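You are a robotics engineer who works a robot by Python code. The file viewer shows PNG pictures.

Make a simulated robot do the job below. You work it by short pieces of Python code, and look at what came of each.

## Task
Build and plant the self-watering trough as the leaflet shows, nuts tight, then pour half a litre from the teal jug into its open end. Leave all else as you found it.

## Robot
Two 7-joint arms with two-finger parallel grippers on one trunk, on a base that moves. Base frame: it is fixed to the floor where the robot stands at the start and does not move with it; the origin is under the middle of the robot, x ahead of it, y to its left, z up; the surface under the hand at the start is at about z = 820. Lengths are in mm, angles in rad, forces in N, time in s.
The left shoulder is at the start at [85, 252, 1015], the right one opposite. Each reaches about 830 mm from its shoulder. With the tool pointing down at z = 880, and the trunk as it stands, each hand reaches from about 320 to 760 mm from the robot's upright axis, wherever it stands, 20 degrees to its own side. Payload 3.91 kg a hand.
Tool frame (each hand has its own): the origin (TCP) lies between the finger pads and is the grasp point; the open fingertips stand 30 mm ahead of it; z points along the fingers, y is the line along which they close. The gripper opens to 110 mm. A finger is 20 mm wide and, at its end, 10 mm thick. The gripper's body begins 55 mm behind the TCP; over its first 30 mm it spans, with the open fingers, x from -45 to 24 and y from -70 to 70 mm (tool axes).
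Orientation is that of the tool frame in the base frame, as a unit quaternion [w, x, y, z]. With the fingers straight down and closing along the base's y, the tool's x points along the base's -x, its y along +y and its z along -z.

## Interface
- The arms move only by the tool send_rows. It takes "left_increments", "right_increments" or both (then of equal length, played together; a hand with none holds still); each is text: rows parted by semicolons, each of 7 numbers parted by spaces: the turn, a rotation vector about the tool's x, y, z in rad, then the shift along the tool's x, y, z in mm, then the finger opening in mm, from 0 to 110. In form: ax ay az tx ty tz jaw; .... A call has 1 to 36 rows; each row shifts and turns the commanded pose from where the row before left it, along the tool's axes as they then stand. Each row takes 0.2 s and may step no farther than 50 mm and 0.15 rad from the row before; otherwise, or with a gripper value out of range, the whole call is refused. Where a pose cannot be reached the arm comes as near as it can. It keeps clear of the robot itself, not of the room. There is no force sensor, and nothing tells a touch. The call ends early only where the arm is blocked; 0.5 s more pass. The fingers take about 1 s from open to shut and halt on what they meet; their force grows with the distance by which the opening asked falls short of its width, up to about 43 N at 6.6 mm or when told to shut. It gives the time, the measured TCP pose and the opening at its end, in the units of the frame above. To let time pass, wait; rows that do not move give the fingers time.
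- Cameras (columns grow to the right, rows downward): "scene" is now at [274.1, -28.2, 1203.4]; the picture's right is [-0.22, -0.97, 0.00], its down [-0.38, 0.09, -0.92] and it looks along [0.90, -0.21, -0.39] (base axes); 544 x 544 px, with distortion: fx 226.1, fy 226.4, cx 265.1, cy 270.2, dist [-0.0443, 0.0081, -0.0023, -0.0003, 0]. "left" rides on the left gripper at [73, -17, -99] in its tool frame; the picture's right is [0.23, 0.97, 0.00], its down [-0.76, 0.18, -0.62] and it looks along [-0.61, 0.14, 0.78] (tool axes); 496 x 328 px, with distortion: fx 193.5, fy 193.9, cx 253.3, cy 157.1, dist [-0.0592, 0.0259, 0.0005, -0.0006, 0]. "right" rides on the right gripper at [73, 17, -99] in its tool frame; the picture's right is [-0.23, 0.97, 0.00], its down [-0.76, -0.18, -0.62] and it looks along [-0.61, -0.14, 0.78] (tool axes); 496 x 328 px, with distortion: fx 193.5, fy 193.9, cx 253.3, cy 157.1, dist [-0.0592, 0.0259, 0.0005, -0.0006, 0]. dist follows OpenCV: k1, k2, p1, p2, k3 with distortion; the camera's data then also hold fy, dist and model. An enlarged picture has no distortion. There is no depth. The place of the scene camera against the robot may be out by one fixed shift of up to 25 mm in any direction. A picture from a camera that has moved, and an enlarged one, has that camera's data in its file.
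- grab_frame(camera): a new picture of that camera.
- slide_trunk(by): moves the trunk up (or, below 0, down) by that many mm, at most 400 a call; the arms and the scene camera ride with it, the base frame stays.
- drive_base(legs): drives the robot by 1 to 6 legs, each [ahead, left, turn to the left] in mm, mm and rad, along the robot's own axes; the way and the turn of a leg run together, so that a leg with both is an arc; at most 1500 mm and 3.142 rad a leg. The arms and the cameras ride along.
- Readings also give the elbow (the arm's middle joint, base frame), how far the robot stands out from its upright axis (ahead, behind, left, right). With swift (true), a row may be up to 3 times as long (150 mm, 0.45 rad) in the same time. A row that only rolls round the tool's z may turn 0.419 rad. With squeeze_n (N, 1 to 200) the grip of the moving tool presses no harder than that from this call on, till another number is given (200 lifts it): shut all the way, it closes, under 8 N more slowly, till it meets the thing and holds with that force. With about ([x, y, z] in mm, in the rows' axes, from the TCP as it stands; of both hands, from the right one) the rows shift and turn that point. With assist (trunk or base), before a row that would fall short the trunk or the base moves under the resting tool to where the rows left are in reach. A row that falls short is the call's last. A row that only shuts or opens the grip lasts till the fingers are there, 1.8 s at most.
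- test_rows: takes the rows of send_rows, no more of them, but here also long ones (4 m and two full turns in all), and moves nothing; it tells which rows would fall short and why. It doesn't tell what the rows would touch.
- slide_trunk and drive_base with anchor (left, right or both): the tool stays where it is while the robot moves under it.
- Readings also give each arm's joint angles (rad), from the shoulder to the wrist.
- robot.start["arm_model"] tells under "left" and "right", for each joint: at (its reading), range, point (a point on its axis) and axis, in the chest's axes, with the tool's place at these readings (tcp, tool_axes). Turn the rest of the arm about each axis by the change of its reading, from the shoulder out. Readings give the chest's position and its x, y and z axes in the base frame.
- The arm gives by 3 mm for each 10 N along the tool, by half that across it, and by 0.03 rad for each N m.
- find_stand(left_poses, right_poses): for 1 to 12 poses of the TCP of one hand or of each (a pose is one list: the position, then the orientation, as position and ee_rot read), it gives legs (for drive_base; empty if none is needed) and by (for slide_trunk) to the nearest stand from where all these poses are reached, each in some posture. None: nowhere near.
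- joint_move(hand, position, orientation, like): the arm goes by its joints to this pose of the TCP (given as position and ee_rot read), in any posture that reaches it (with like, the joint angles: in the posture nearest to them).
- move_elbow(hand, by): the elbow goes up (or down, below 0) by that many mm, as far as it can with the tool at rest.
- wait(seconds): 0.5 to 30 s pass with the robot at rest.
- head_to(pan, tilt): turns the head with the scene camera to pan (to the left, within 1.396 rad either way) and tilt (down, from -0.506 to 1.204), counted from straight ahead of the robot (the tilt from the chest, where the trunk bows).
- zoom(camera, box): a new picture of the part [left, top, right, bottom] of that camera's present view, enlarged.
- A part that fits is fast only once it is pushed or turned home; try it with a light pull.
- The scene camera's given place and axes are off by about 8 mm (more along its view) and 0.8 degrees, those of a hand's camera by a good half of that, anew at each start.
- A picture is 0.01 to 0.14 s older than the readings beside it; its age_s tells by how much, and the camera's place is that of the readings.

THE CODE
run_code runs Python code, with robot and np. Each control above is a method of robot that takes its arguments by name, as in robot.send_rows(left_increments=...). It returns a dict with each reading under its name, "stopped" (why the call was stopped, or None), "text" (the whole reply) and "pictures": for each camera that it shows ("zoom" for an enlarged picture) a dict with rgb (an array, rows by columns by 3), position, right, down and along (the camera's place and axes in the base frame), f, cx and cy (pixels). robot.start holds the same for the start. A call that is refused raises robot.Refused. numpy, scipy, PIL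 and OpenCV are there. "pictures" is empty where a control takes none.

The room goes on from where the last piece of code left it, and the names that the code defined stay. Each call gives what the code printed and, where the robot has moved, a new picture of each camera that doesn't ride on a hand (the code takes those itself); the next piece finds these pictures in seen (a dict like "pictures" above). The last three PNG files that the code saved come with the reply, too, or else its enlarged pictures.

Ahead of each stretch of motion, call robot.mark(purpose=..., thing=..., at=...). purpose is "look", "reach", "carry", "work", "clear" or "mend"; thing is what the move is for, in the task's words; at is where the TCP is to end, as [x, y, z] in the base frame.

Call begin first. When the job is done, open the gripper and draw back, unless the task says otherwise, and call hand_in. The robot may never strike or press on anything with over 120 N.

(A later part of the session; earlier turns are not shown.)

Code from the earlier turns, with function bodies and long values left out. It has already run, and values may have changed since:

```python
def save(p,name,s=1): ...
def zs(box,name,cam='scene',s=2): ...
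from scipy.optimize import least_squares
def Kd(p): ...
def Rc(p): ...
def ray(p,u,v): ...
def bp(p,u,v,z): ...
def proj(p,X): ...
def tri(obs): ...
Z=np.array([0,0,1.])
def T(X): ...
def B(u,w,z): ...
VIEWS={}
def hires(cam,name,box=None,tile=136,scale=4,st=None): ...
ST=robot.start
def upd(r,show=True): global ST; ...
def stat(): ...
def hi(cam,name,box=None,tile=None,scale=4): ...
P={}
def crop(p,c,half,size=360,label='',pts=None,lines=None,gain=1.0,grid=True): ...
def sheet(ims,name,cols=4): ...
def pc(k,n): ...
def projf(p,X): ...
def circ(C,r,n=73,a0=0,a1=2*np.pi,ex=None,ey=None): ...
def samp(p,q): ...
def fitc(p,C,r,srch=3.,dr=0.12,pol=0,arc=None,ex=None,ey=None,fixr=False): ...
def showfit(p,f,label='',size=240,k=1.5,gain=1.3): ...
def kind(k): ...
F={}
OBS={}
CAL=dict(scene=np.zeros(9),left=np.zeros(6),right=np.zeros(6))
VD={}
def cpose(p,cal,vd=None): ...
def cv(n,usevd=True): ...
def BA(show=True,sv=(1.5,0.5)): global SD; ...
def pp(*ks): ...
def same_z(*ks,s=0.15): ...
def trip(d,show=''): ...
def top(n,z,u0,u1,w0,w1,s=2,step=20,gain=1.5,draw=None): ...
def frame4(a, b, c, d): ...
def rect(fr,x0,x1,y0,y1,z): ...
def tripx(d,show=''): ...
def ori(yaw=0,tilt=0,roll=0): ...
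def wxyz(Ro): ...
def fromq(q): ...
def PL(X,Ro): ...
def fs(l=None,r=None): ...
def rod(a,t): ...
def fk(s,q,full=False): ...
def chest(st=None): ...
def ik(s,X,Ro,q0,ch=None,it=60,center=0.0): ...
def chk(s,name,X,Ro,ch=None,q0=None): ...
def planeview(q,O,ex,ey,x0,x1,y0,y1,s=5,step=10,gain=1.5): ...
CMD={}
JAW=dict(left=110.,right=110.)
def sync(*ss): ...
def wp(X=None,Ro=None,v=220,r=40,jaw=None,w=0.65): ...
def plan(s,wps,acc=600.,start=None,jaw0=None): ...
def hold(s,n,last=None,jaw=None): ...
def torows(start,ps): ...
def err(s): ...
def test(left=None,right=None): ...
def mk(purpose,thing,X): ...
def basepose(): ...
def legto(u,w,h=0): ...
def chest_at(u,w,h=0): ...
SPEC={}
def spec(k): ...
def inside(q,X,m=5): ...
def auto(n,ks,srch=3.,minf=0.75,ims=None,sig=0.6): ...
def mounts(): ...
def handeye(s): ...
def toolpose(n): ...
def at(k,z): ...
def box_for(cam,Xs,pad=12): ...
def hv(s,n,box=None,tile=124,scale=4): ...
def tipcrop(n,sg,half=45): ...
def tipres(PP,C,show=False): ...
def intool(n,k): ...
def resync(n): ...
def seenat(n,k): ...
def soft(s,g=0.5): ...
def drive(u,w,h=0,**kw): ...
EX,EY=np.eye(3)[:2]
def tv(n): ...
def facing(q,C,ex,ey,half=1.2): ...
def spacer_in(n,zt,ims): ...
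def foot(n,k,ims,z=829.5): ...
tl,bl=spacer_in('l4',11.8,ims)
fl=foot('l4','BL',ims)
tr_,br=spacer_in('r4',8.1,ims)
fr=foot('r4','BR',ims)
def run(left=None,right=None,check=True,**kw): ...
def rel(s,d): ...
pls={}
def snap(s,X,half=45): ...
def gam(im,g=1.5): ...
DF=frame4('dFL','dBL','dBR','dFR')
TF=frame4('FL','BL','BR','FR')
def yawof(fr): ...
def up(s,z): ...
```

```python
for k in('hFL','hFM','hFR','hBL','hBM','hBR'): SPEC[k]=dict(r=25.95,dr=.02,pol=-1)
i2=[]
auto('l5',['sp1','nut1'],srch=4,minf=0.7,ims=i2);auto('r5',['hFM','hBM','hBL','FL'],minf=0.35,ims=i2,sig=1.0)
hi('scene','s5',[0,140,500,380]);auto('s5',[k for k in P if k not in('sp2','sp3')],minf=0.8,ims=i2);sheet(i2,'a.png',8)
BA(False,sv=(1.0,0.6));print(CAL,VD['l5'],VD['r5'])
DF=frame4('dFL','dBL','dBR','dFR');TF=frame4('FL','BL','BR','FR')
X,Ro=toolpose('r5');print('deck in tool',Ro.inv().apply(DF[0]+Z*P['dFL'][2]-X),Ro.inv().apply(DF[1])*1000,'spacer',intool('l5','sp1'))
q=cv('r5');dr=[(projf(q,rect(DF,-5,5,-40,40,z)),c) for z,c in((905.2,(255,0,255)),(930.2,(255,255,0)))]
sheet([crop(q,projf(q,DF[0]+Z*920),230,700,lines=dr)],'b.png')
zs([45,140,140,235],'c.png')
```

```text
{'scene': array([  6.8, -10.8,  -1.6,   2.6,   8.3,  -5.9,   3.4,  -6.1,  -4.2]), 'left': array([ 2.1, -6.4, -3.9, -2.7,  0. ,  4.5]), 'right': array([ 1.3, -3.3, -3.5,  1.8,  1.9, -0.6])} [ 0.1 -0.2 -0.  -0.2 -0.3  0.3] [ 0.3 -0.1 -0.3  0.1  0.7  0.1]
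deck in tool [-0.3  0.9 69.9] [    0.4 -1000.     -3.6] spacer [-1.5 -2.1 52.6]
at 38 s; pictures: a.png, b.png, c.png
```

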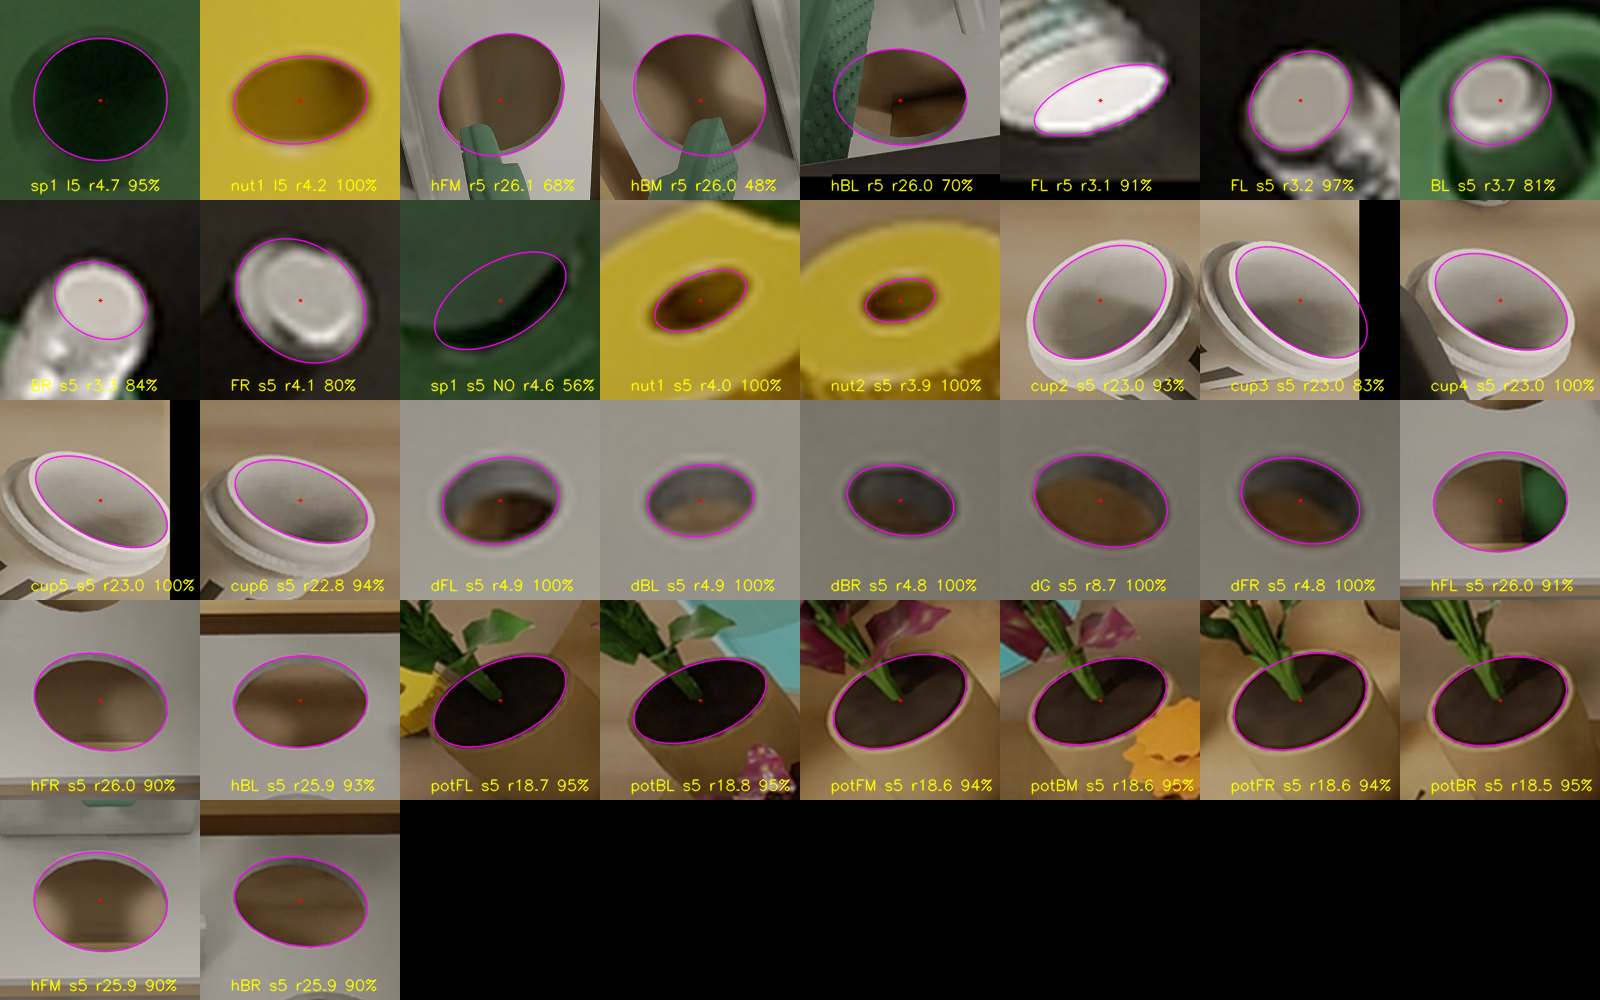

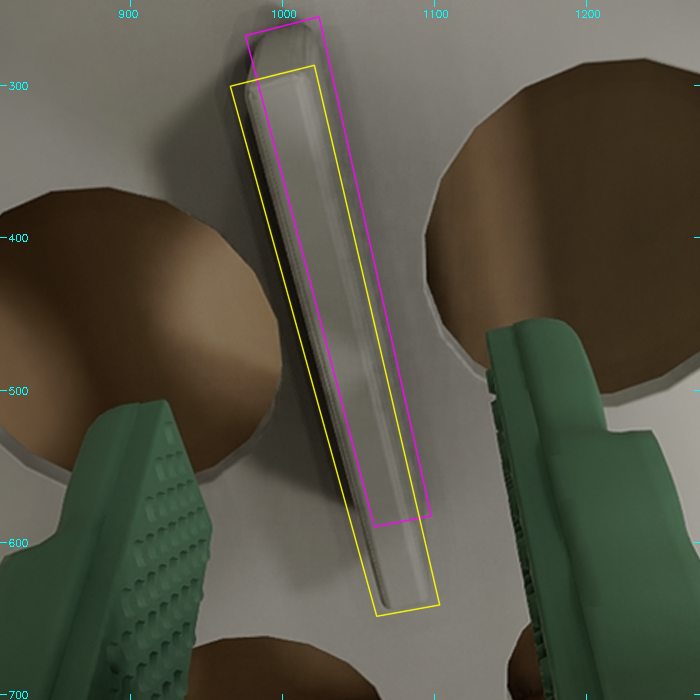

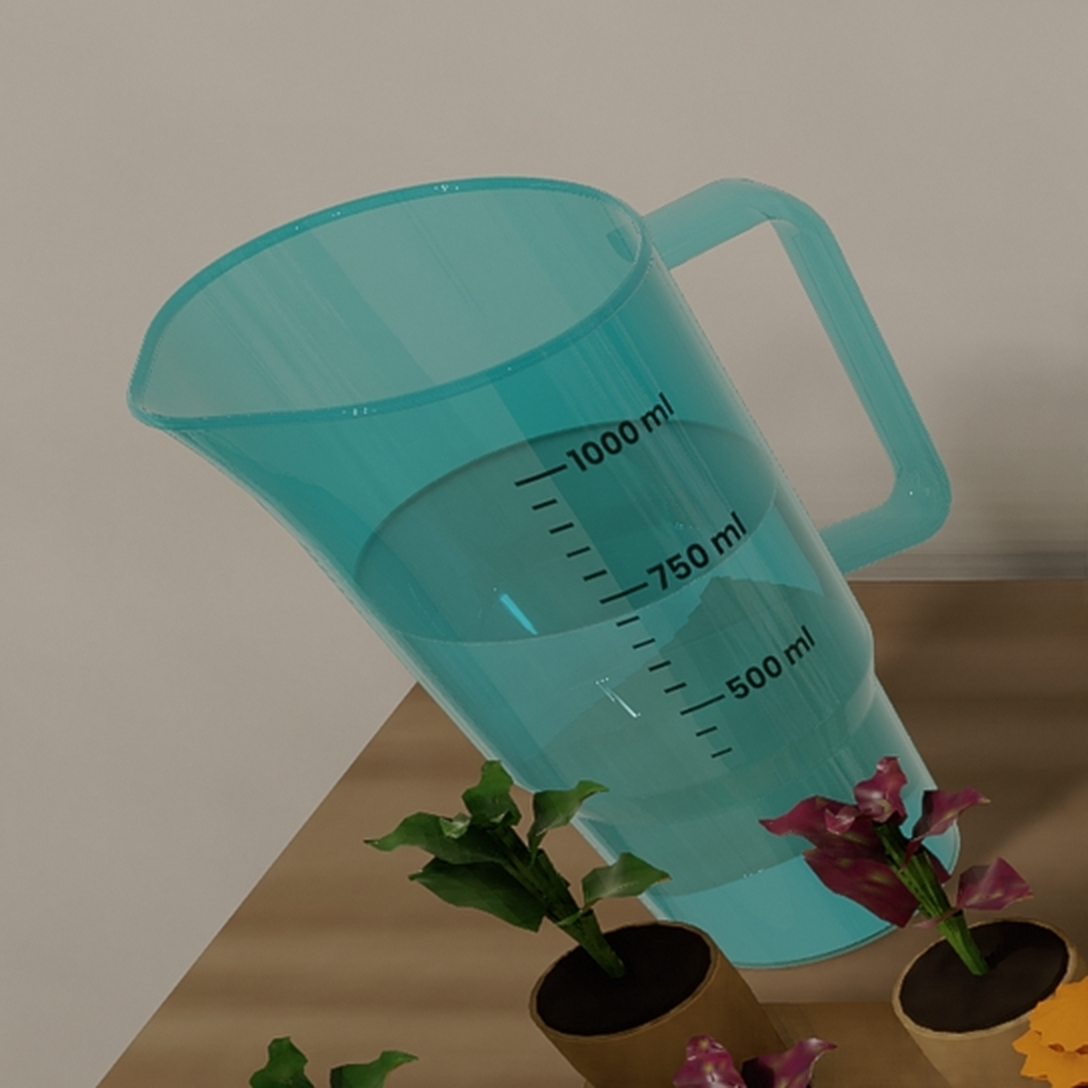

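```python
def relt(s,d): return CMD[s][0]+CMD[s][1].apply(d)
mk('reach','spacer and deck',at('sp1',885.5))
run(left=plan('left',[wp(relt('left',[-1.5,-2.1,41]),v=90)]),right=plan('right',[wp(relt('right',[-0.3,0.9,37.2]),v=90)]))
run(left=hold('left',1,jaw=0),right=hold('right',1,jaw=0),squeeze_n=200,check=False)
zl=ST['left_position'][2];zr=ST['right_position'][2]
```

```text
t39.4 left 3 rows [ 485.9 -202.9  885.1] err [-1.1  2.1  1.1] [-4.3 -1.1  3. ] open 46.1 [1.796, 1.367, -1.571, 1.765, -1.651, 1.375, -2.908]
t39.4 right 3 rows [ 620.7 -741.   937.6] err [ 1.4 -0.6 -0.2] [ 0.4  2.8 -0.4] open 38.0 [2.018, 0.239, -1.684, 1.253, 1.62, -1.47, -0.572]
t40.2 left 1 rows [ 485.8 -202.9  885.1] err [-1.2  2.1  1.1] [-2.4 -1.5  3. ] open 22.5 [1.796, 1.367, -1.571, 1.765, -1.651, 1.375, -2.906]
t40.2 right 1 rows [ 620.7 -741.   937.6] err [ 1.4 -0.6 -0.2] [ 0.4  2.8 -0.4] open 7.1 [2.018, 0.239, -1.684, 1.253, 1.62, -1.47, -0.572]
at 40 s; pictures: scene
```

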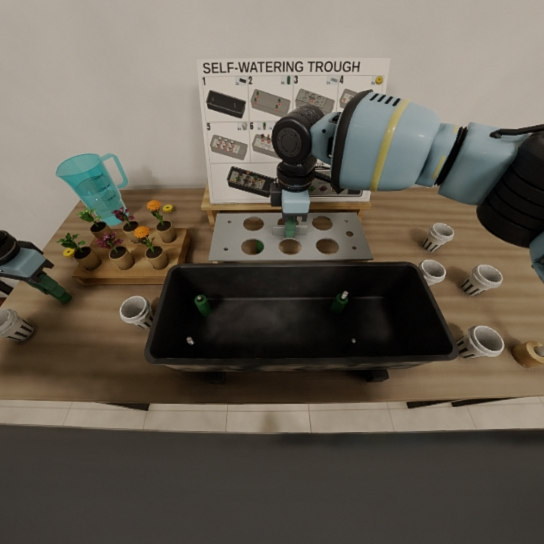

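```python
soft('left');soft('right')
for k in('sp1','sp2','sp3'): pass
mk('carry','spacer (deck lifted aside)',at('FL',896))
run(left=plan('left',[wp(up('left',1030),None,r=45),wp(at('FL',1030),ori(0),r=25),wp(at('FL',907+66+8),None)]),
    right=plan('right',[wp(up('right',950),None,v=60,r=5),wp(up('right',1005),None,v=120,r=25),wp(B(590,-1050,1005),None,v=170)],acc=400))
hv('left','l6');hv('right','r6',[0,0,496,200])
save(VIEWS['l6'],'a.png',.7);save(VIEWS['r6'],'b.png',.7)
```

```text
t43.5 left 14 rows [ 365.6 -555.1  981. ] err [-0.3 -0.6  0. ] [-3.4  4.5  1.3] open 22.5 [2.014, 0.674, -1.508, 2.395, -1.518, 1.609, -1.421]
t43.5 right 14 rows [  589.8 -1050.9  1002.8] err [-0.2 -0.9 -2.2] [ 1.8  2.6 -0.2] open 7.1 [2.155, 0.965, -1.663, 1.534, 1.655, -1.602, -1.018]
at 43 s; pictures: scene, a.png, b.png
```

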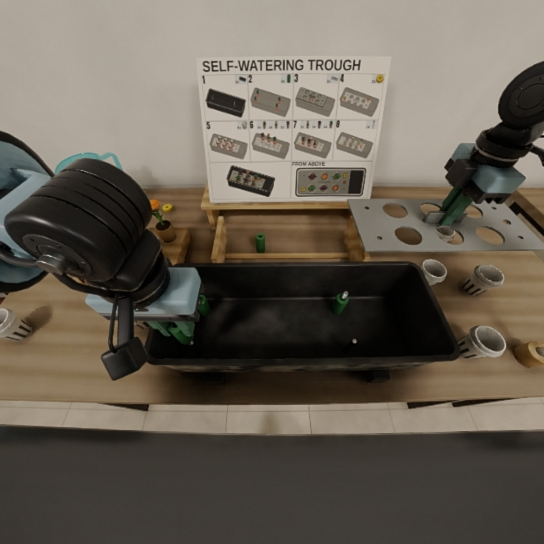

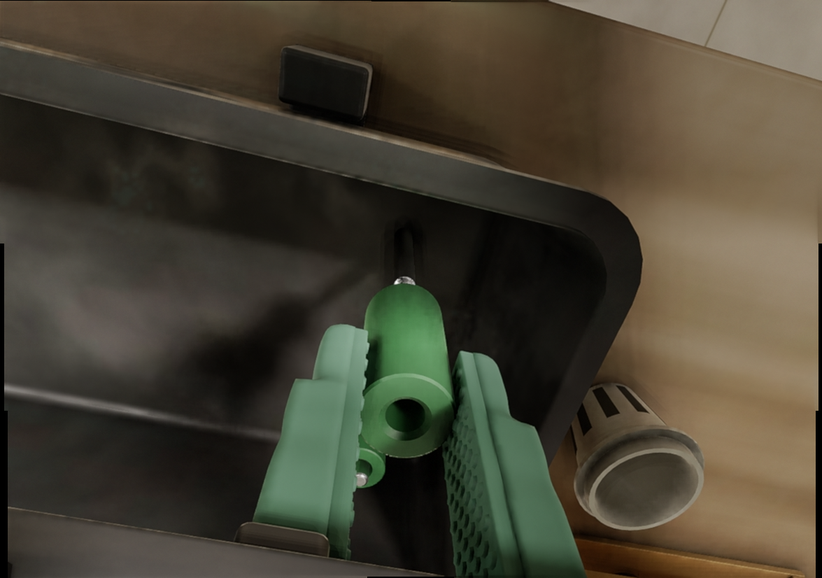

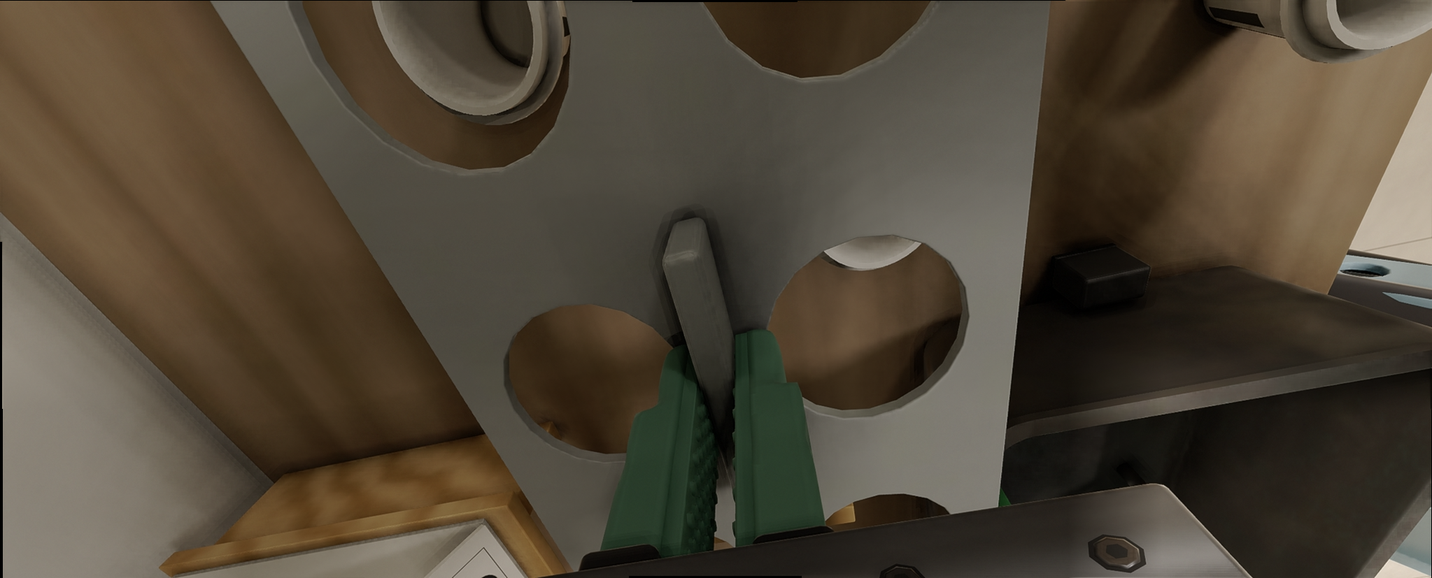

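```python
DECK=['dFL','dBL','dBR','dG','dFR','hFL','hFM','hFR','hBL','hBM','hBR']
GONE=set(['sp1','sp2','sp3','tBR','gauge']+DECK)
def live(): return [k for k in P if k not in GONE and spec(k)]
def spacer_in(n,zt,ims):
    q=tv(n)
    f1=fitc(q,[0,0,zt+1.7],4.65,srch=4,dr=.04,pol=-1,ex=EX,ey=EY)
    f0=fitc(q,f1['C']*[1,1,0]+[0,0,zt+1],12,srch=0.8,dr=.02,pol=0,ex=EX,ey=EY)
    C=f0['C']+[0,0,54];f2=fitc(q,C,12.05,srch=2,pol=0,ex=EX,ey=EY,arc=facing(q,C,EX,EY,1.3),fixr=True)
    ims+=[showfit(q,f,n,300) for f in(f1,f0,f2)]
    np.set_printoptions(precision=2);print(n,'top',f1['C'],round(f1['r'],2),f0['C'],round(f0['r'],2),'bottom',f2['C']);np.set_printoptions(precision=1)
    return f0['C'],f2['C']
ims=[];i2=[]
hi('scene','s6',[130,190,480,380]);auto('s6',live(),minf=0.8,ims=i2)
auto('l6',['cup2'],ims=i2)
P['sp4']=B(641,-668,874.1);auto('s6',['sp4'],srch=12,minf=0.6,ims=i2);P['sp4']=seenat('s6','sp4');print('sp4',T(P['sp4']))
sheet(i2,'b.png',8);BA(False,sv=(1.0,0.6))
tl,bl=spacer_in('l6',zl-875.5,ims);fl=foot('l6','FL',ims);sheet(ims,'a.png')
X,Ro=toolpose('l6');print(VD['l6'],'bottom',T(X+Ro.apply(bl)),'stud',T(P['FL']))
q=cv('s6');sheet([crop(q,projf(q,B(640,-720,860)),330,1000,gain=1.3)],'c.png')
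```

```text
sp4 [ 641.2 -671.7  874.1]
l6 top [-0.54 -0.18 11.3 ] 4.72 [-0.71 -0.16 10.6 ] 12.15 bottom [-0.63 -0.11 64.6 ]
FL foot [ 365.4 -555.2  829.5] [-0.5 -0.7  0. ]
[ 0.1 -0.1 -0.   0.1  0.1  0.1] bottom [ 365.5 -555.6  916.8] stud [ 365.9 -554.5  906.5]
at 43 s; pictures: b.png, a.png, c.png
```

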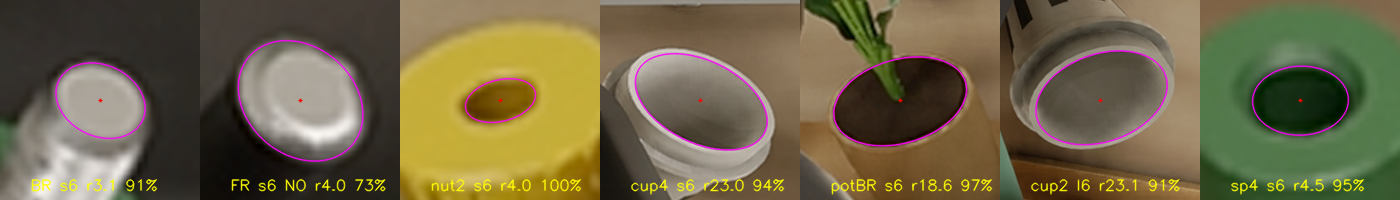

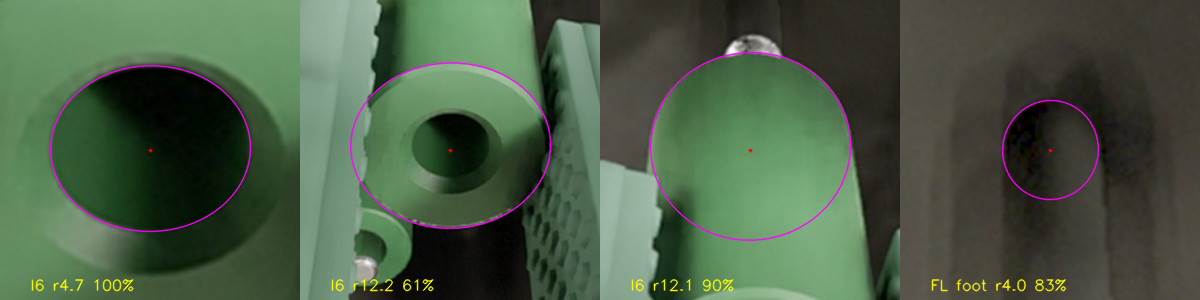

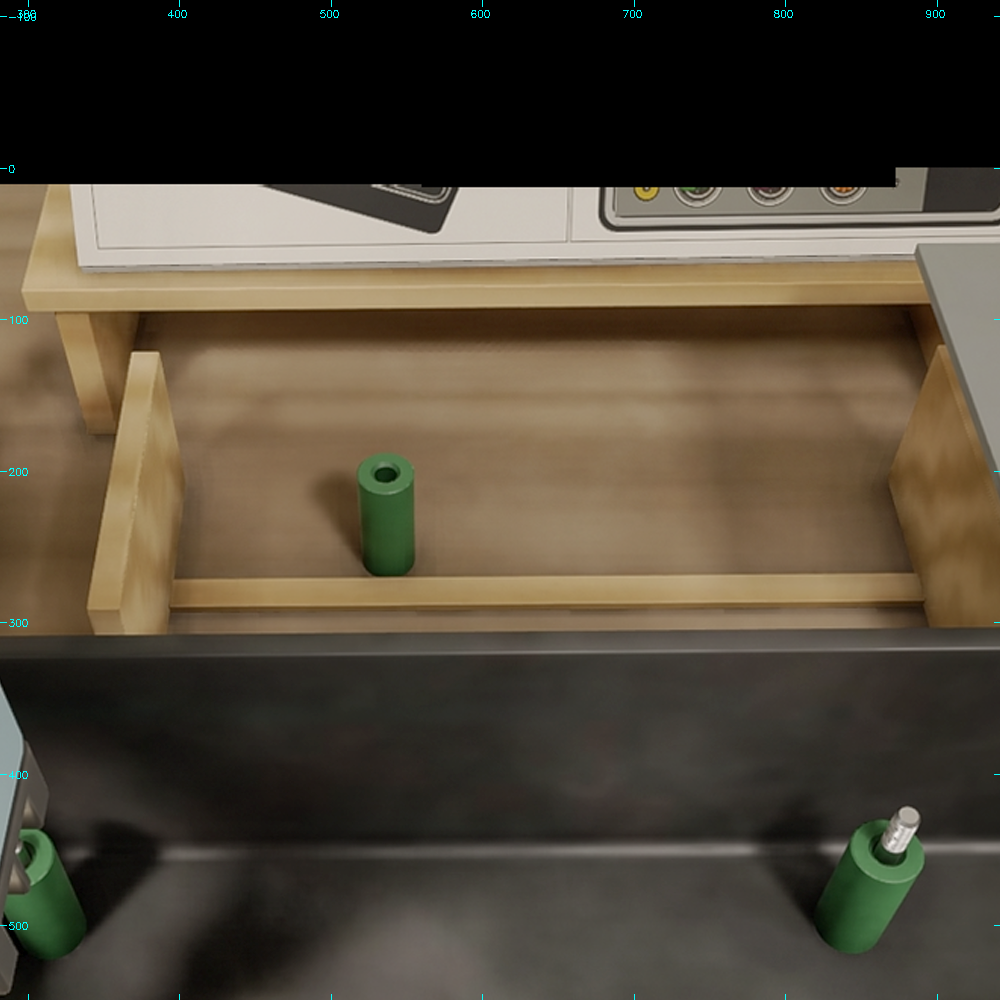

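```python
def put_spacer(n,b,k):
    s=VIEWS[n]['cam'];X,Ro=toolpose(n);c=X+Ro.apply(b);d=P[k]-c;d[2]=0
    bot=c[2]-1;gap=bot-(P[k][2]+(1 if k in('BL','FR') else 0))
    mk('carry','spacer',at(k,896))
    run(**{s:plan(s,[wp(rel(s,d-Z*(gap-4)),v=40,r=1),wp(rel(s,d-Z*(gap+8)),v=25,r=2),wp(rel(s,d-Z*(bot-828.7)),v=70)])})
    sheet([gam(snap(s,CMD[s][0]-Z*40,70))],'a.png')
put_spacer('l6',bl,'FL')
```

```text
t45.7 left 9 rows [ 366.2 -551.4  894. ] err [-0.1  2.   0.1] [-3.4  4.5 -0.7] open 22.5 [1.841, 0.684, -1.67, 2.363, -1.805, 1.517, -1.45]
at 46 s; pictures: scene, a.png
```

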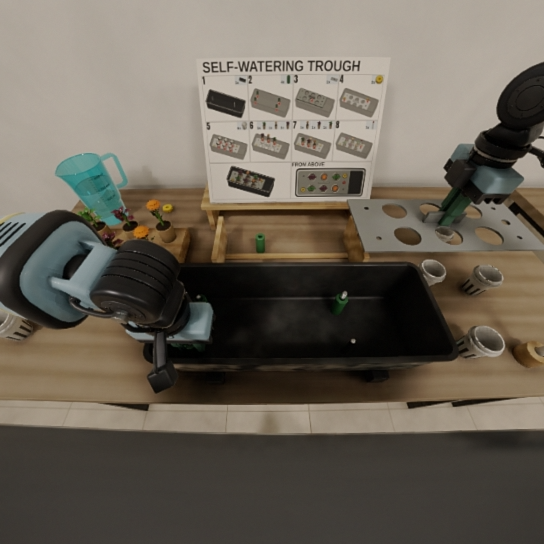

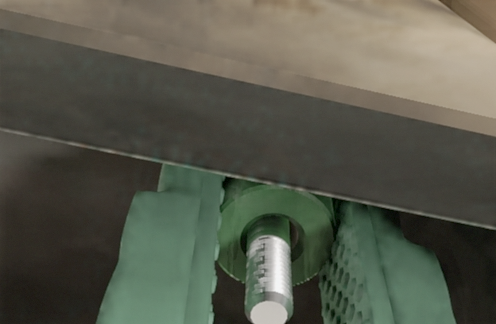

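```python
soft('left',0.3)
mk('clear','spacer',up('left',1000))
run(left=hold('left',1,jaw=38),check=False)
mk('reach','spacer',at('sp4',885.5))
run(left=plan('left',[wp(up('left',1000),None,r=25),wp(at('sp4',1000),ori(-5),r=45,jaw=46),wp(at('sp4',925),None)]))
hv('left','l7');i2=[];auto('l7',['sp4'],srch=5,ims=i2)
hi('scene','s7',[130,250,480,380]);auto('s7',live(),minf=0.8,ims=i2);sheet(i2,'b.png',8)
print(intool('l7','sp4'))
for k in('FL','BL','BR','FR','cup2','cup4'):
    if (k,'s7') in OBS: print(k,T(seenat('s7',k)-P[k]))
save(VIEWS['l7'],'a.png',.6)
```

```text
t46.3 left 1 rows [ 366.3 -551.6  893.9] err [-0.   1.3 -0. ] [7.5 1.8 1.5] open 38.2 [1.843, 0.675, -1.672, 2.36, -1.801, 1.525, -1.445]
t49.1 left 12 rows [ 641.1 -671.8  922.9] err [-0.1 -0.1 -2.1] [4.3 1.3 2. ] open 46.4 [1.939, 0.056, -1.58, 0.997, -1.623, 1.525, -2.285]
[-0.1 -0.3 49.2]
FL [1.2 1.  0. ]
BR [-0.2  0.6 -0. ]
cup4 [-0.   0.1  0. ]
at 49 s; pictures: scene, b.png, a.png
```

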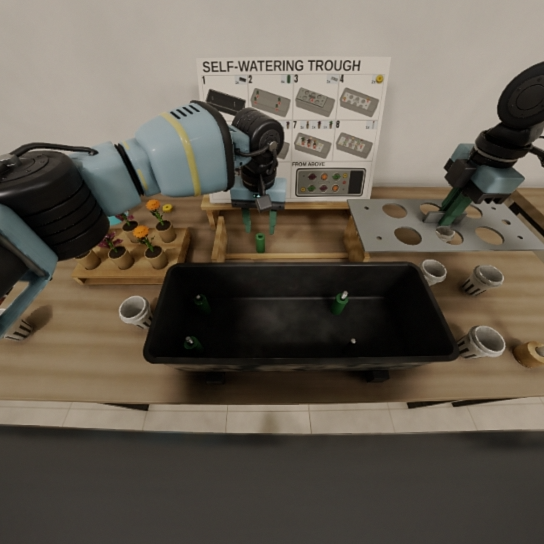

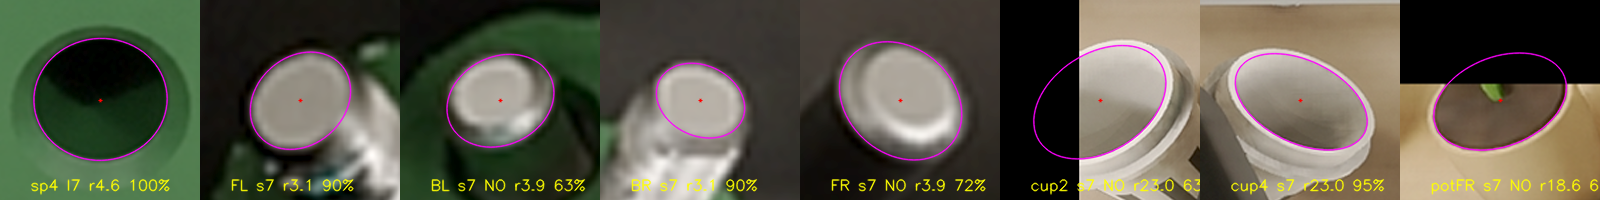

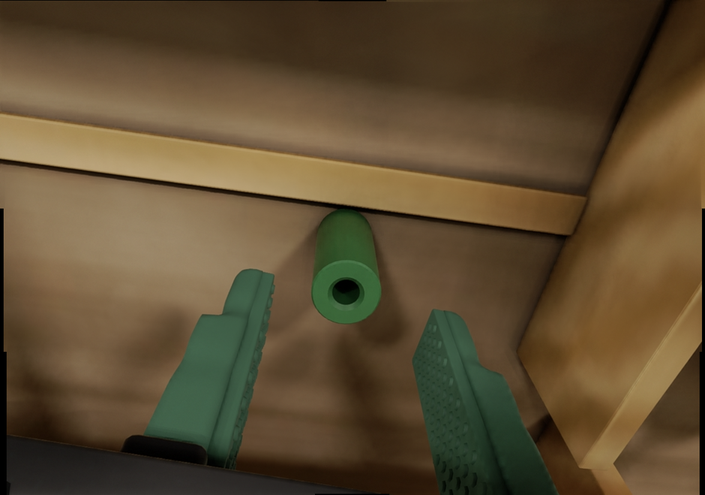

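```python
STUD=['FL','BL','BR','FR'];SL=dict(FL=(-45,145),BL=(45,145),BR=(45,-145),FR=(-45,-145))
for k in STUD:
    OBS.pop((k,'s7'),None)
def locate(n,ks,sv=(1.0,0.6)):
    p=VIEWS[n];ob=[(P[k],*OBS[k,n]) for k in ks if (k,n) in OBS]
    def res(vd):
        Rm,o=cpose(p,CAL[p['cam']],vd);e=[]
        for X,uv,sg in ob:
            Y=(X-o)@Rm;s_=np.hypot(sg,0.15*p['f']/Y[2]);e+=list((np.array([p['cx'],p['cy']])+p['f']*Y[:2]/Y[2]-uv)/s_)
        return np.r_[e,vd[:3]/sv[0],vd[3:]/sv[1]]
    s=least_squares(res,np.zeros(6),loss='soft_l1',f_scale=2);VD[n]=s.x;return s.x,np.sqrt((s.fun**2).mean())
def rigid(loc,pts):
    A_=np.array(loc,float);B_=np.array(pts)[:,:2];a,b=A_-A_.mean(0),B_-B_.mean(0)
    t=np.arctan2((a[:,0]*b[:,1]-a[:,1]*b[:,0]).sum(),(a*b).sum());ex=np.array([np.cos(t),np.sin(t),0]);ey=np.cross(Z,ex)
    C=np.r_[B_.mean(0),0]-ex*A_.mean(0)[0]-ey*A_.mean(0)[1]
    return (C,ex,ey),np.array([np.linalg.norm((C+ex*l[0]+ey*l[1])[:2]-p_) for l,p_ in zip(A_,B_)])
def L2B(fr,x,y,z): return fr[0]+fr[1]*x+fr[2]*y+Z*z
def settrough(fr):
    global TF;TF=fr
    for k in STUD: P[k]=L2B(fr,*SL[k],P[k][2])
    print('trough',T(fr[0])[:2],round(yawof(fr),2))
def studs_from(n,ks=STUD,minf=0.6):
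    q=cv(n);o={k:bp(q,*F[k,n]['uv'],P[k][2]) for k in ks if (k,n) in F and F[k,n]['frac']>minf}
    fr,e=rigid([SL[k] for k in o],list(o.values()));np.set_printoptions(precision=2);print(list(o),e);np.set_printoptions(precision=1);return fr
GONE|=set(STUD)|{'sp4'}
print(locate('s7',live()));print(T(TF[0]),yawof(TF));settrough(studs_from('s7'))
mk('reach','spacer',at('sp4',885.5))
run(left=plan('left',[wp(relt('left',[-0.1,-0.3,37.5]),v=90)]))
run(left=hold('left',1,jaw=0),check=False,squeeze_n=25);zl=ST['left_position'][2]
soft('left')
mk('carry','spacer',at('FR',896))
run(left=plan('left',[wp(up('left',1030),None,r=40),wp(at('FR',1030),ori(0),r=35),wp(at('FR',892+66+8),None)]))
hv('left','l8');ims=[]
tl,bl=spacer_in('l8',zl-875.5,ims);fl=foot('l8','FR',ims);auto('l8',['BR'],ims=None,minf=0.5);ims.append(showfit(cv('l8'),F['BR','l8'],size=300));sheet(ims,'a.png',5)
X,Ro=toolpose('l8');print('bottom',T(X+Ro.apply(bl)),'stud',T(P['FR']),'BR seen',T(F['BR','l8']['C']-P['BR']))
save(VIEWS['l8'],'b.png',.6)
```

```text
(array([-0., -0., -0.,  0., -0.,  0.]), np.float64(0.029175143764551947))
[ 412.9 -698.8    0. ] 0.7864755123241957
['FL', 'BL', 'BR', 'FR'] [0.11 0.25 0.13 0.24]
trough [ 413.4 -698. ] 0.5
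t50.1 left 3 rows [ 640.9 -671.5  887.4] err [-0.4  0.5 -0.1] [2.3 1.6 2. ] open 46.4 [1.883, 0.045, -1.604, 0.969, -1.653, 1.47, -2.297]
t51.2 left 1 rows [ 640.5 -671.9  887.3] err [-0.8  0.1 -0.2] [ 3.9 -0.7  2. ] open 22.7 [1.883, 0.045, -1.604, 0.969, -1.653, 1.47, -2.297]
t54.3 left 13 rows [ 370.6 -844.3  964.2] err [ 0.9 -0.9 -1.8] [ 1.7 -2.2 -0.7] open 22.7 [2.032, -0.243, -1.585, 1.587, -1.552, 1.553, -1.314]
l8 top [-0.76 -0.06 13.5 ] 4.7 [-0.92 -0.04 12.8 ] 12.05 bottom [-1.02 -0.06 66.8 ]
FR foot [ 370.  -843.   829.5] [0.3 0.4 0. ]
bottom [ 372.  -843.5  898.2] stud [ 369.7 -843.3  890.8] BR seen [-0.   0.6  0. ]
at 54 s; pictures: scene, a.png, b.png
```

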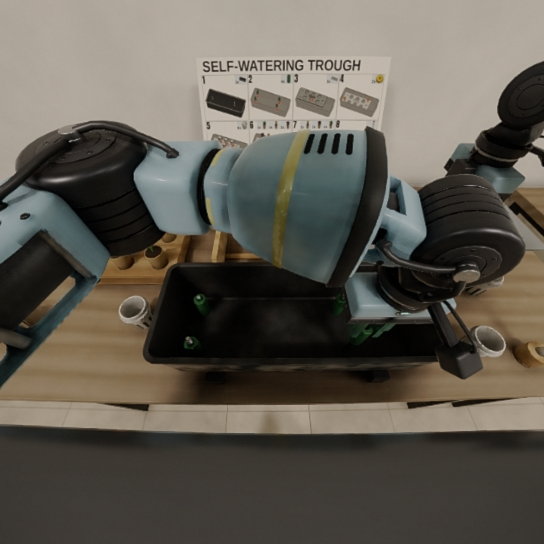

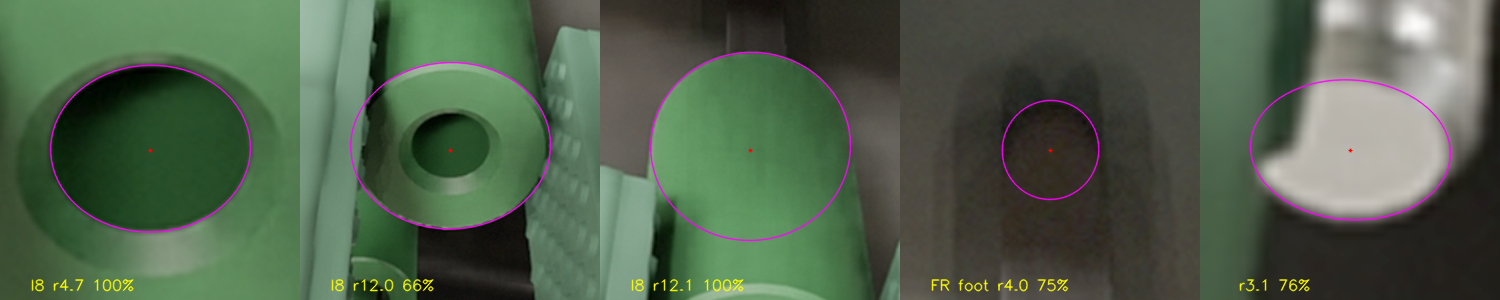

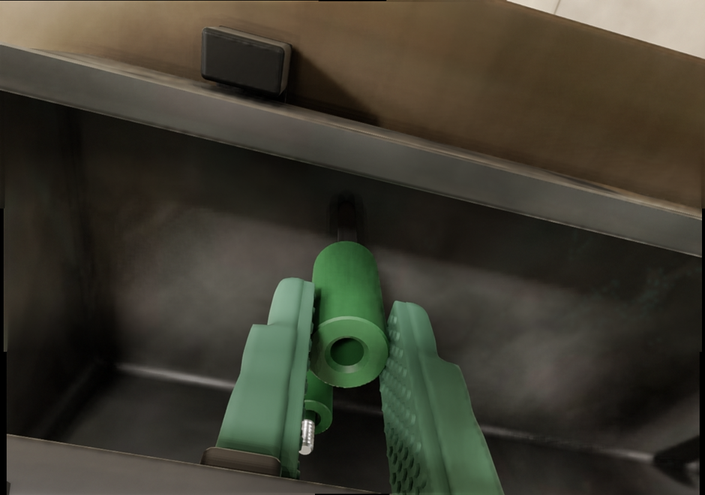

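```python
P['FR']=P['FR']+B(0.15,0.4,0)
put_spacer('l8',bl,'FR')
```

```text
t56.3 left 8 rows [ 368.5 -844.1  897.4] err [ 1.1 -1.2 -0.1] [ 1.7 -2.2 -0.7] open 22.7 [1.929, -0.25, -1.707, 1.574, -1.651, 1.457, -1.311]
at 56 s; pictures: scene, a.png
```

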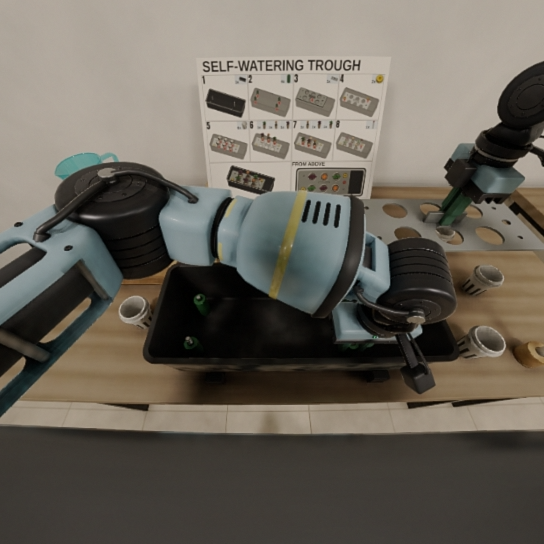

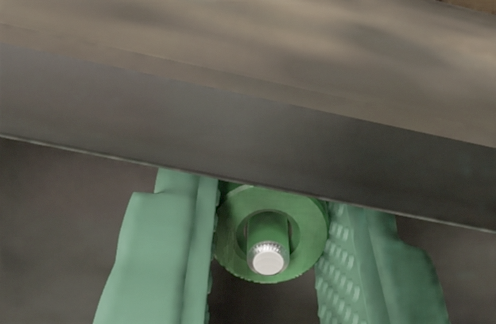

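```python
ims=[]
for n in('s0','s1','s2','s3','s5','r0'):
    q=cv(n);c=B(800,-200,950);ims.append(crop(q,projf(q,c),150*q['f']/((c-q['position'])@q['along']),520,n,gain=1.2))
sheet(ims,'a.png',3)
ims=[]
for n,k in(('s0','nut1'),('l5','nut1'),('r0','nut1'),('s5','nut2'),('s0','nut2'),('s1','nut2')):
    q=cv(n);c=P[k];ims.append(crop(q,projf(q,c-Z*6),28*q['f']/((c-q['position'])@q['along']),400,n,lines=[(projf(q,circ(c,15)),(255,0,255)),(projf(q,circ(at(k,819.5),15)),(0,255,255))]))
sheet(ims,'b.png',3);pp('nut1','nut2')
```

```text
nut1 [ 625.6 -144.4  834.7] [0.5 0.5 0.8]
nut2 [ 809.1 -373.2  834.7] [0.6 0.5 0.8]
at 56 s; pictures: a.png, b.png
```

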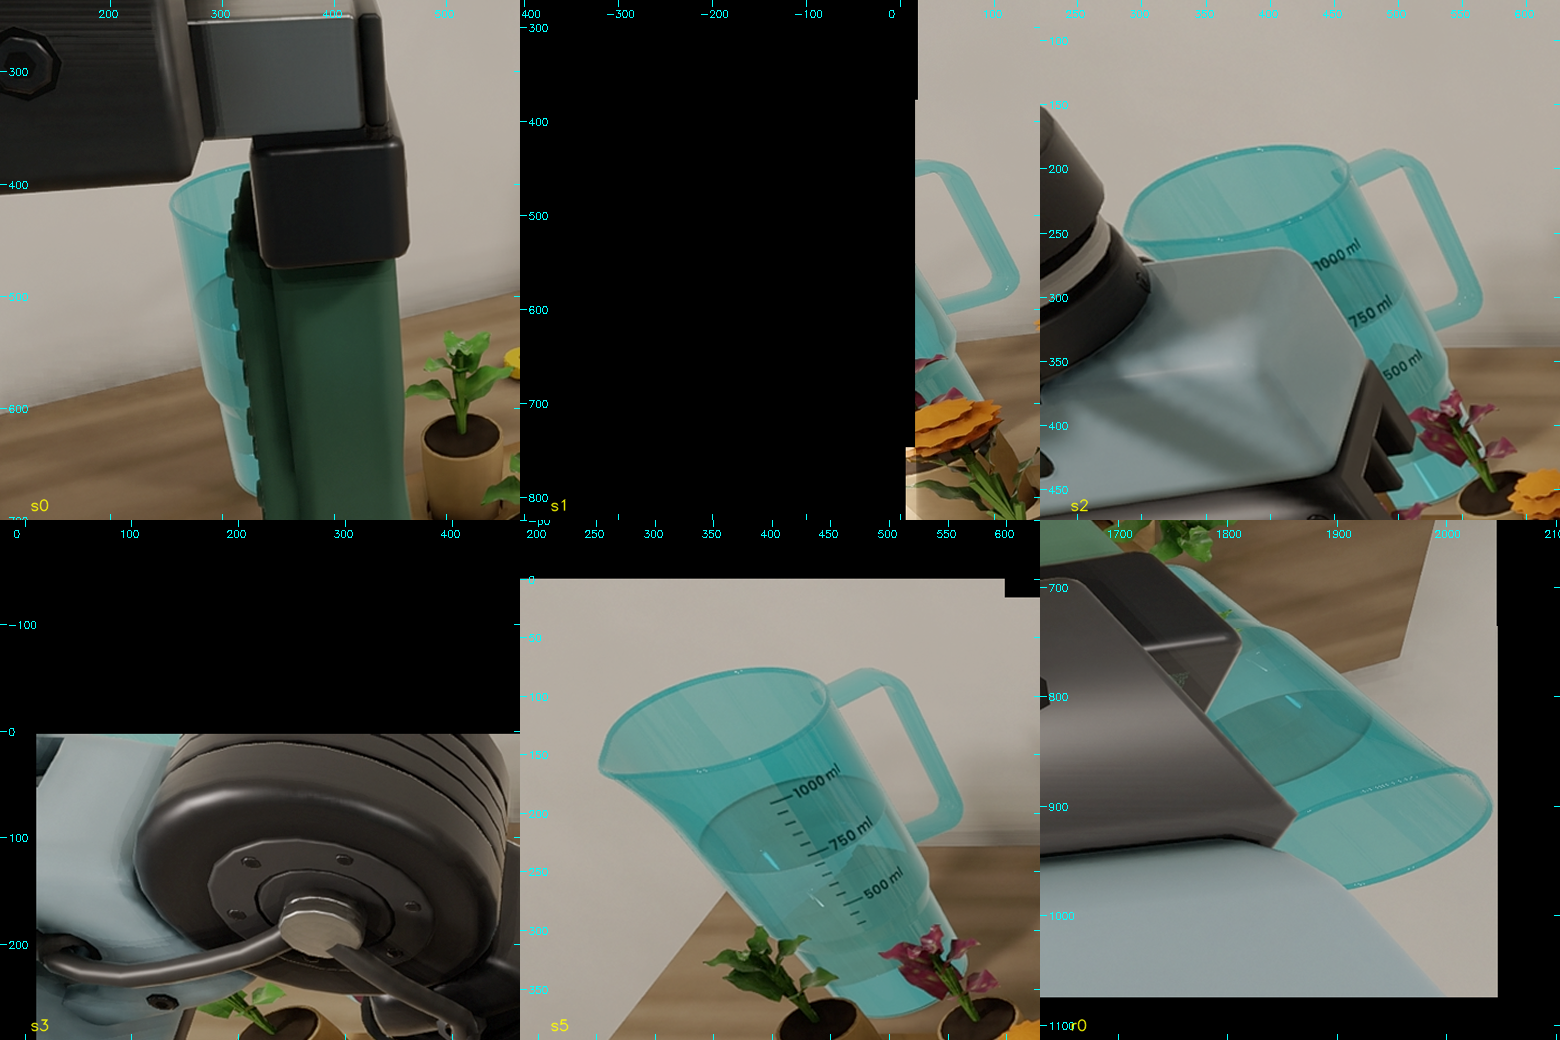

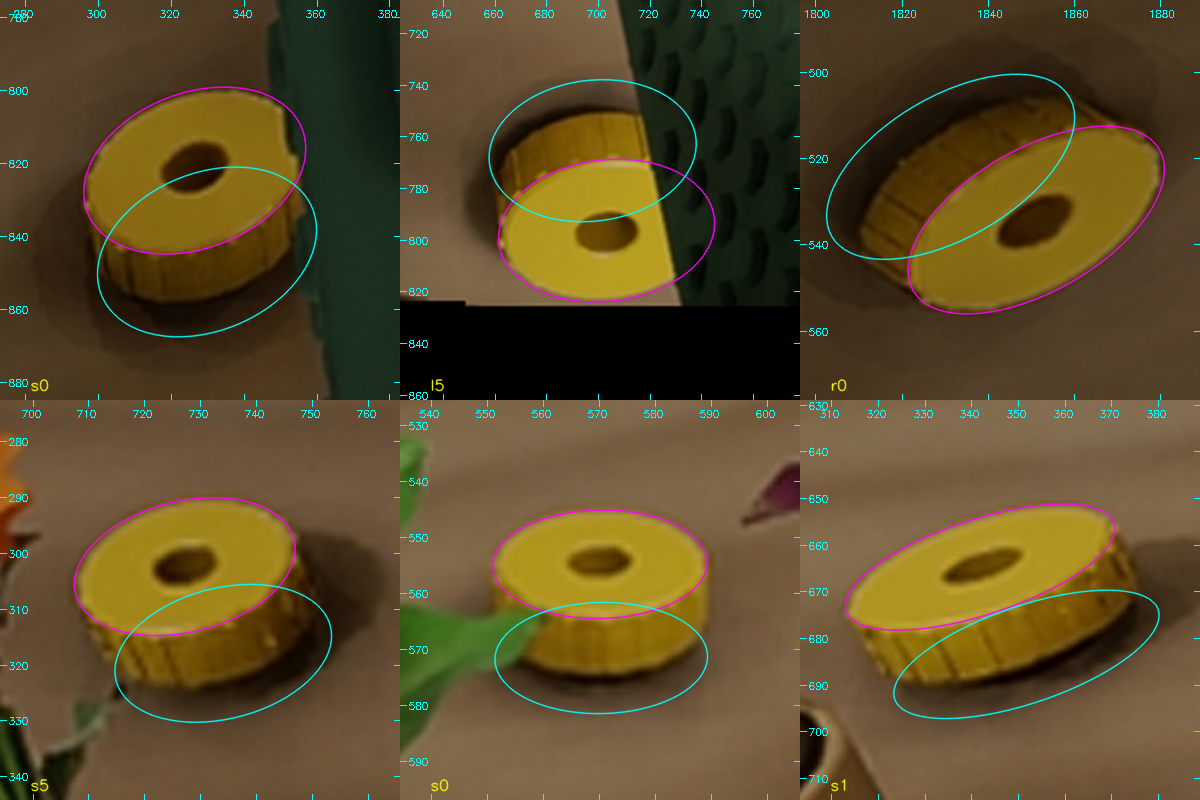

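```python
def fit3(obs,x0,fixz=None):
    def res(x):
        C=np.array([x[0],x[1],fixz if fixz else x[2]]);o=[]
        for n,pts in obs.items():
            q=cv(n);L=projf(q,circ(C,x[3],721))
            for p_ in pts: o.append(np.linalg.norm(L-p_,axis=1).min())
        return np.r_[o,1e-3*(x[2]-x0[2])]
    s=least_squares(res,x0,diff_step=1e-3);return s.x,s.fun
def px(n,x,y,i):
    q=cv(n);c=B(800,-200,950);half=150*q['f']/((c-q['position'])@q['along']);return projf(q,c)+(np.array([x-520*(i%3),y-520*(i//3)])-260)*2*half/520
wat=dict(s5=[px('s5',x,y,4) for x,y in[(699,848),(735,796),(815,775),(866,800),(835,843),(745,873)]],r0=[px('r0',x,y,5) for x,y in[(1373,712),(1320,689),(1250,787),(1325,765),(1260,703)]])
x,e=fit3(wat,np.r_[B(800,-200,950),48]);print('water',T(x[:3]),x[3],e);JW=x
rim=dict(s5=[px('s5',x,y,4) for x,y in[(770,668),(700,677),(829,698),(790,740),(720,766),(650,697)]],r0=[px('r0',x,y,5) for x,y in[(1400,872),(1345,888),(1460,839),(1330,792),(1400,775)]],s0=[(155,411),(180,392),(215,383)])
x,e=fit3(rim,np.r_[B(800,-200,1030),52]);print('rim',T(x[:3]),x[3],e);JR=x
sp=tripx(dict(s5=px('s5',599,765,4),s2=px('s2',1123,233,2)),'spout')
hd=tripx(dict(s5=px('s5',880,677,4),s2=px('s2',1400,160,2),s1=px('s1',962,175,1)),'handle top corner')
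ims=[]
for i,n in enumerate(('s0','s5','r0')):
    q=cv(n);c=B(800,-200,950);Ls=[(projf(q,circ(JW[:3],JW[3])),(255,0,255)),(projf(q,circ(JR[:3],JR[3])),(255,0,255)),(projf(q,circ(np.r_[JW[:2],820],37)),(255,255,0))]
    ims.append(crop(q,projf(q,c),150*q['f']/((c-q['position'])@q['along']),560,n,gain=1.2,lines=Ls))
sheet(ims,'a.png',3)
```

```text
water [ 781.7 -201.2  934.9] 45.22421893193977 [ 1.6  3.5  2.9  1.6  1.1  2.9  2.4  1.1  0.3  1.1  1.6 -0. ]
rim [ 902.7 -221.4  997.7] 121.92879799858049 [40.7 31.3  9.3 22.  42.8  3.9 31.4 37.9  4.7 50.8 56.6 16.5  9.7 25.2 -0. ]
spout [ 736.6 -167.9  996.4] [0.1 0.1]
handle top corner [ 918.7 -210.6  952.1] [2.7 1.1 3. ]
at 56 s; pictures: a.png
```

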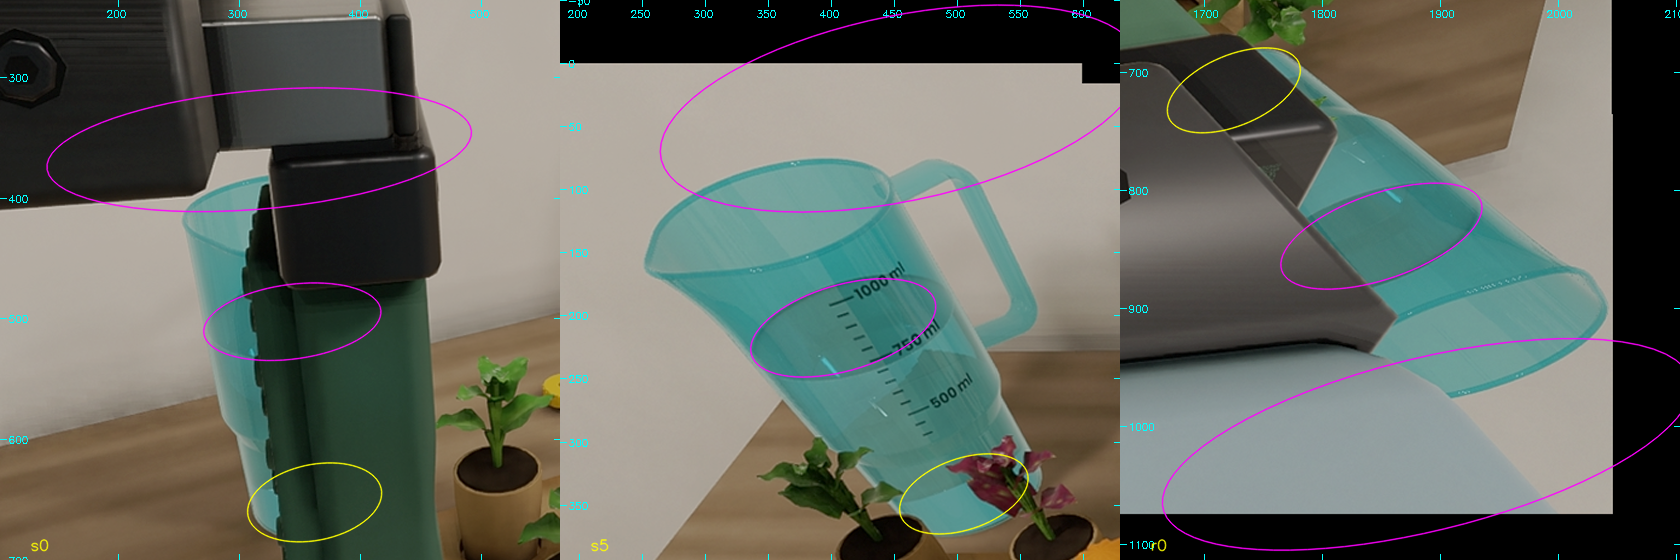

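```python
soft('left',0.5)
mk('clear','spacer',up('left',1000))
run(left=hold('left',1,jaw=38),check=False)
mk('reach','nut',at('nut1',854))
run(left=plan('left',[wp(up('left',1020),None,r=35),wp(at('nut1',1020),ori(10),r=40,jaw=48),wp(at('nut1',885),None)]))
hv('left','l9');i2=[];auto('l9',['nut1'],srch=5,ims=i2);print('nut in tool',intool('l9','nut1'))
hi('scene','s8',[100,180,544,380]);auto('s8',live(),minf=0.8,ims=i2);print(locate('s8',live()))
auto('s8',STUD,minf=0.6,ims=i2);settrough(studs_from('s8'));sheet(i2,'b.png',8)
for k in STUD: OBS.pop((k,'s8'),None)
save(VIEWS['l9'],'a.png',.6);save(VIEWS['s8'],'c.png',.8)
```

```text
t56.8 left 1 rows [ 368.7 -844.1  897.2] err [ 0.7 -0.7 -0.2] [ 0.9 -1.1 -0.3] open 37.6 [1.929, -0.25, -1.707, 1.574, -1.651, 1.457, -1.311]
t62.0 left 24 rows [ 626.9 -145.7  884.8] err [ 1.3 -1.4 -0.2] [0.1 2.  1.4] open 47.7 [1.785, 0.92, -1.47, 0.895, -1.63, 1.44, -2.991]
nut in tool [-0.2  1.2 49.7]
(array([-0.1, -0.1, -0.1,  0. , -0.1,  0. ]), np.float64(0.09446321424223894))
['FL', 'BL', 'BR', 'FR'] [0.13 0.46 0.13 0.42]
trough [ 413.4 -697.8] 0.5
at 62 s; pictures: scene, b.png, a.png, c.png
```

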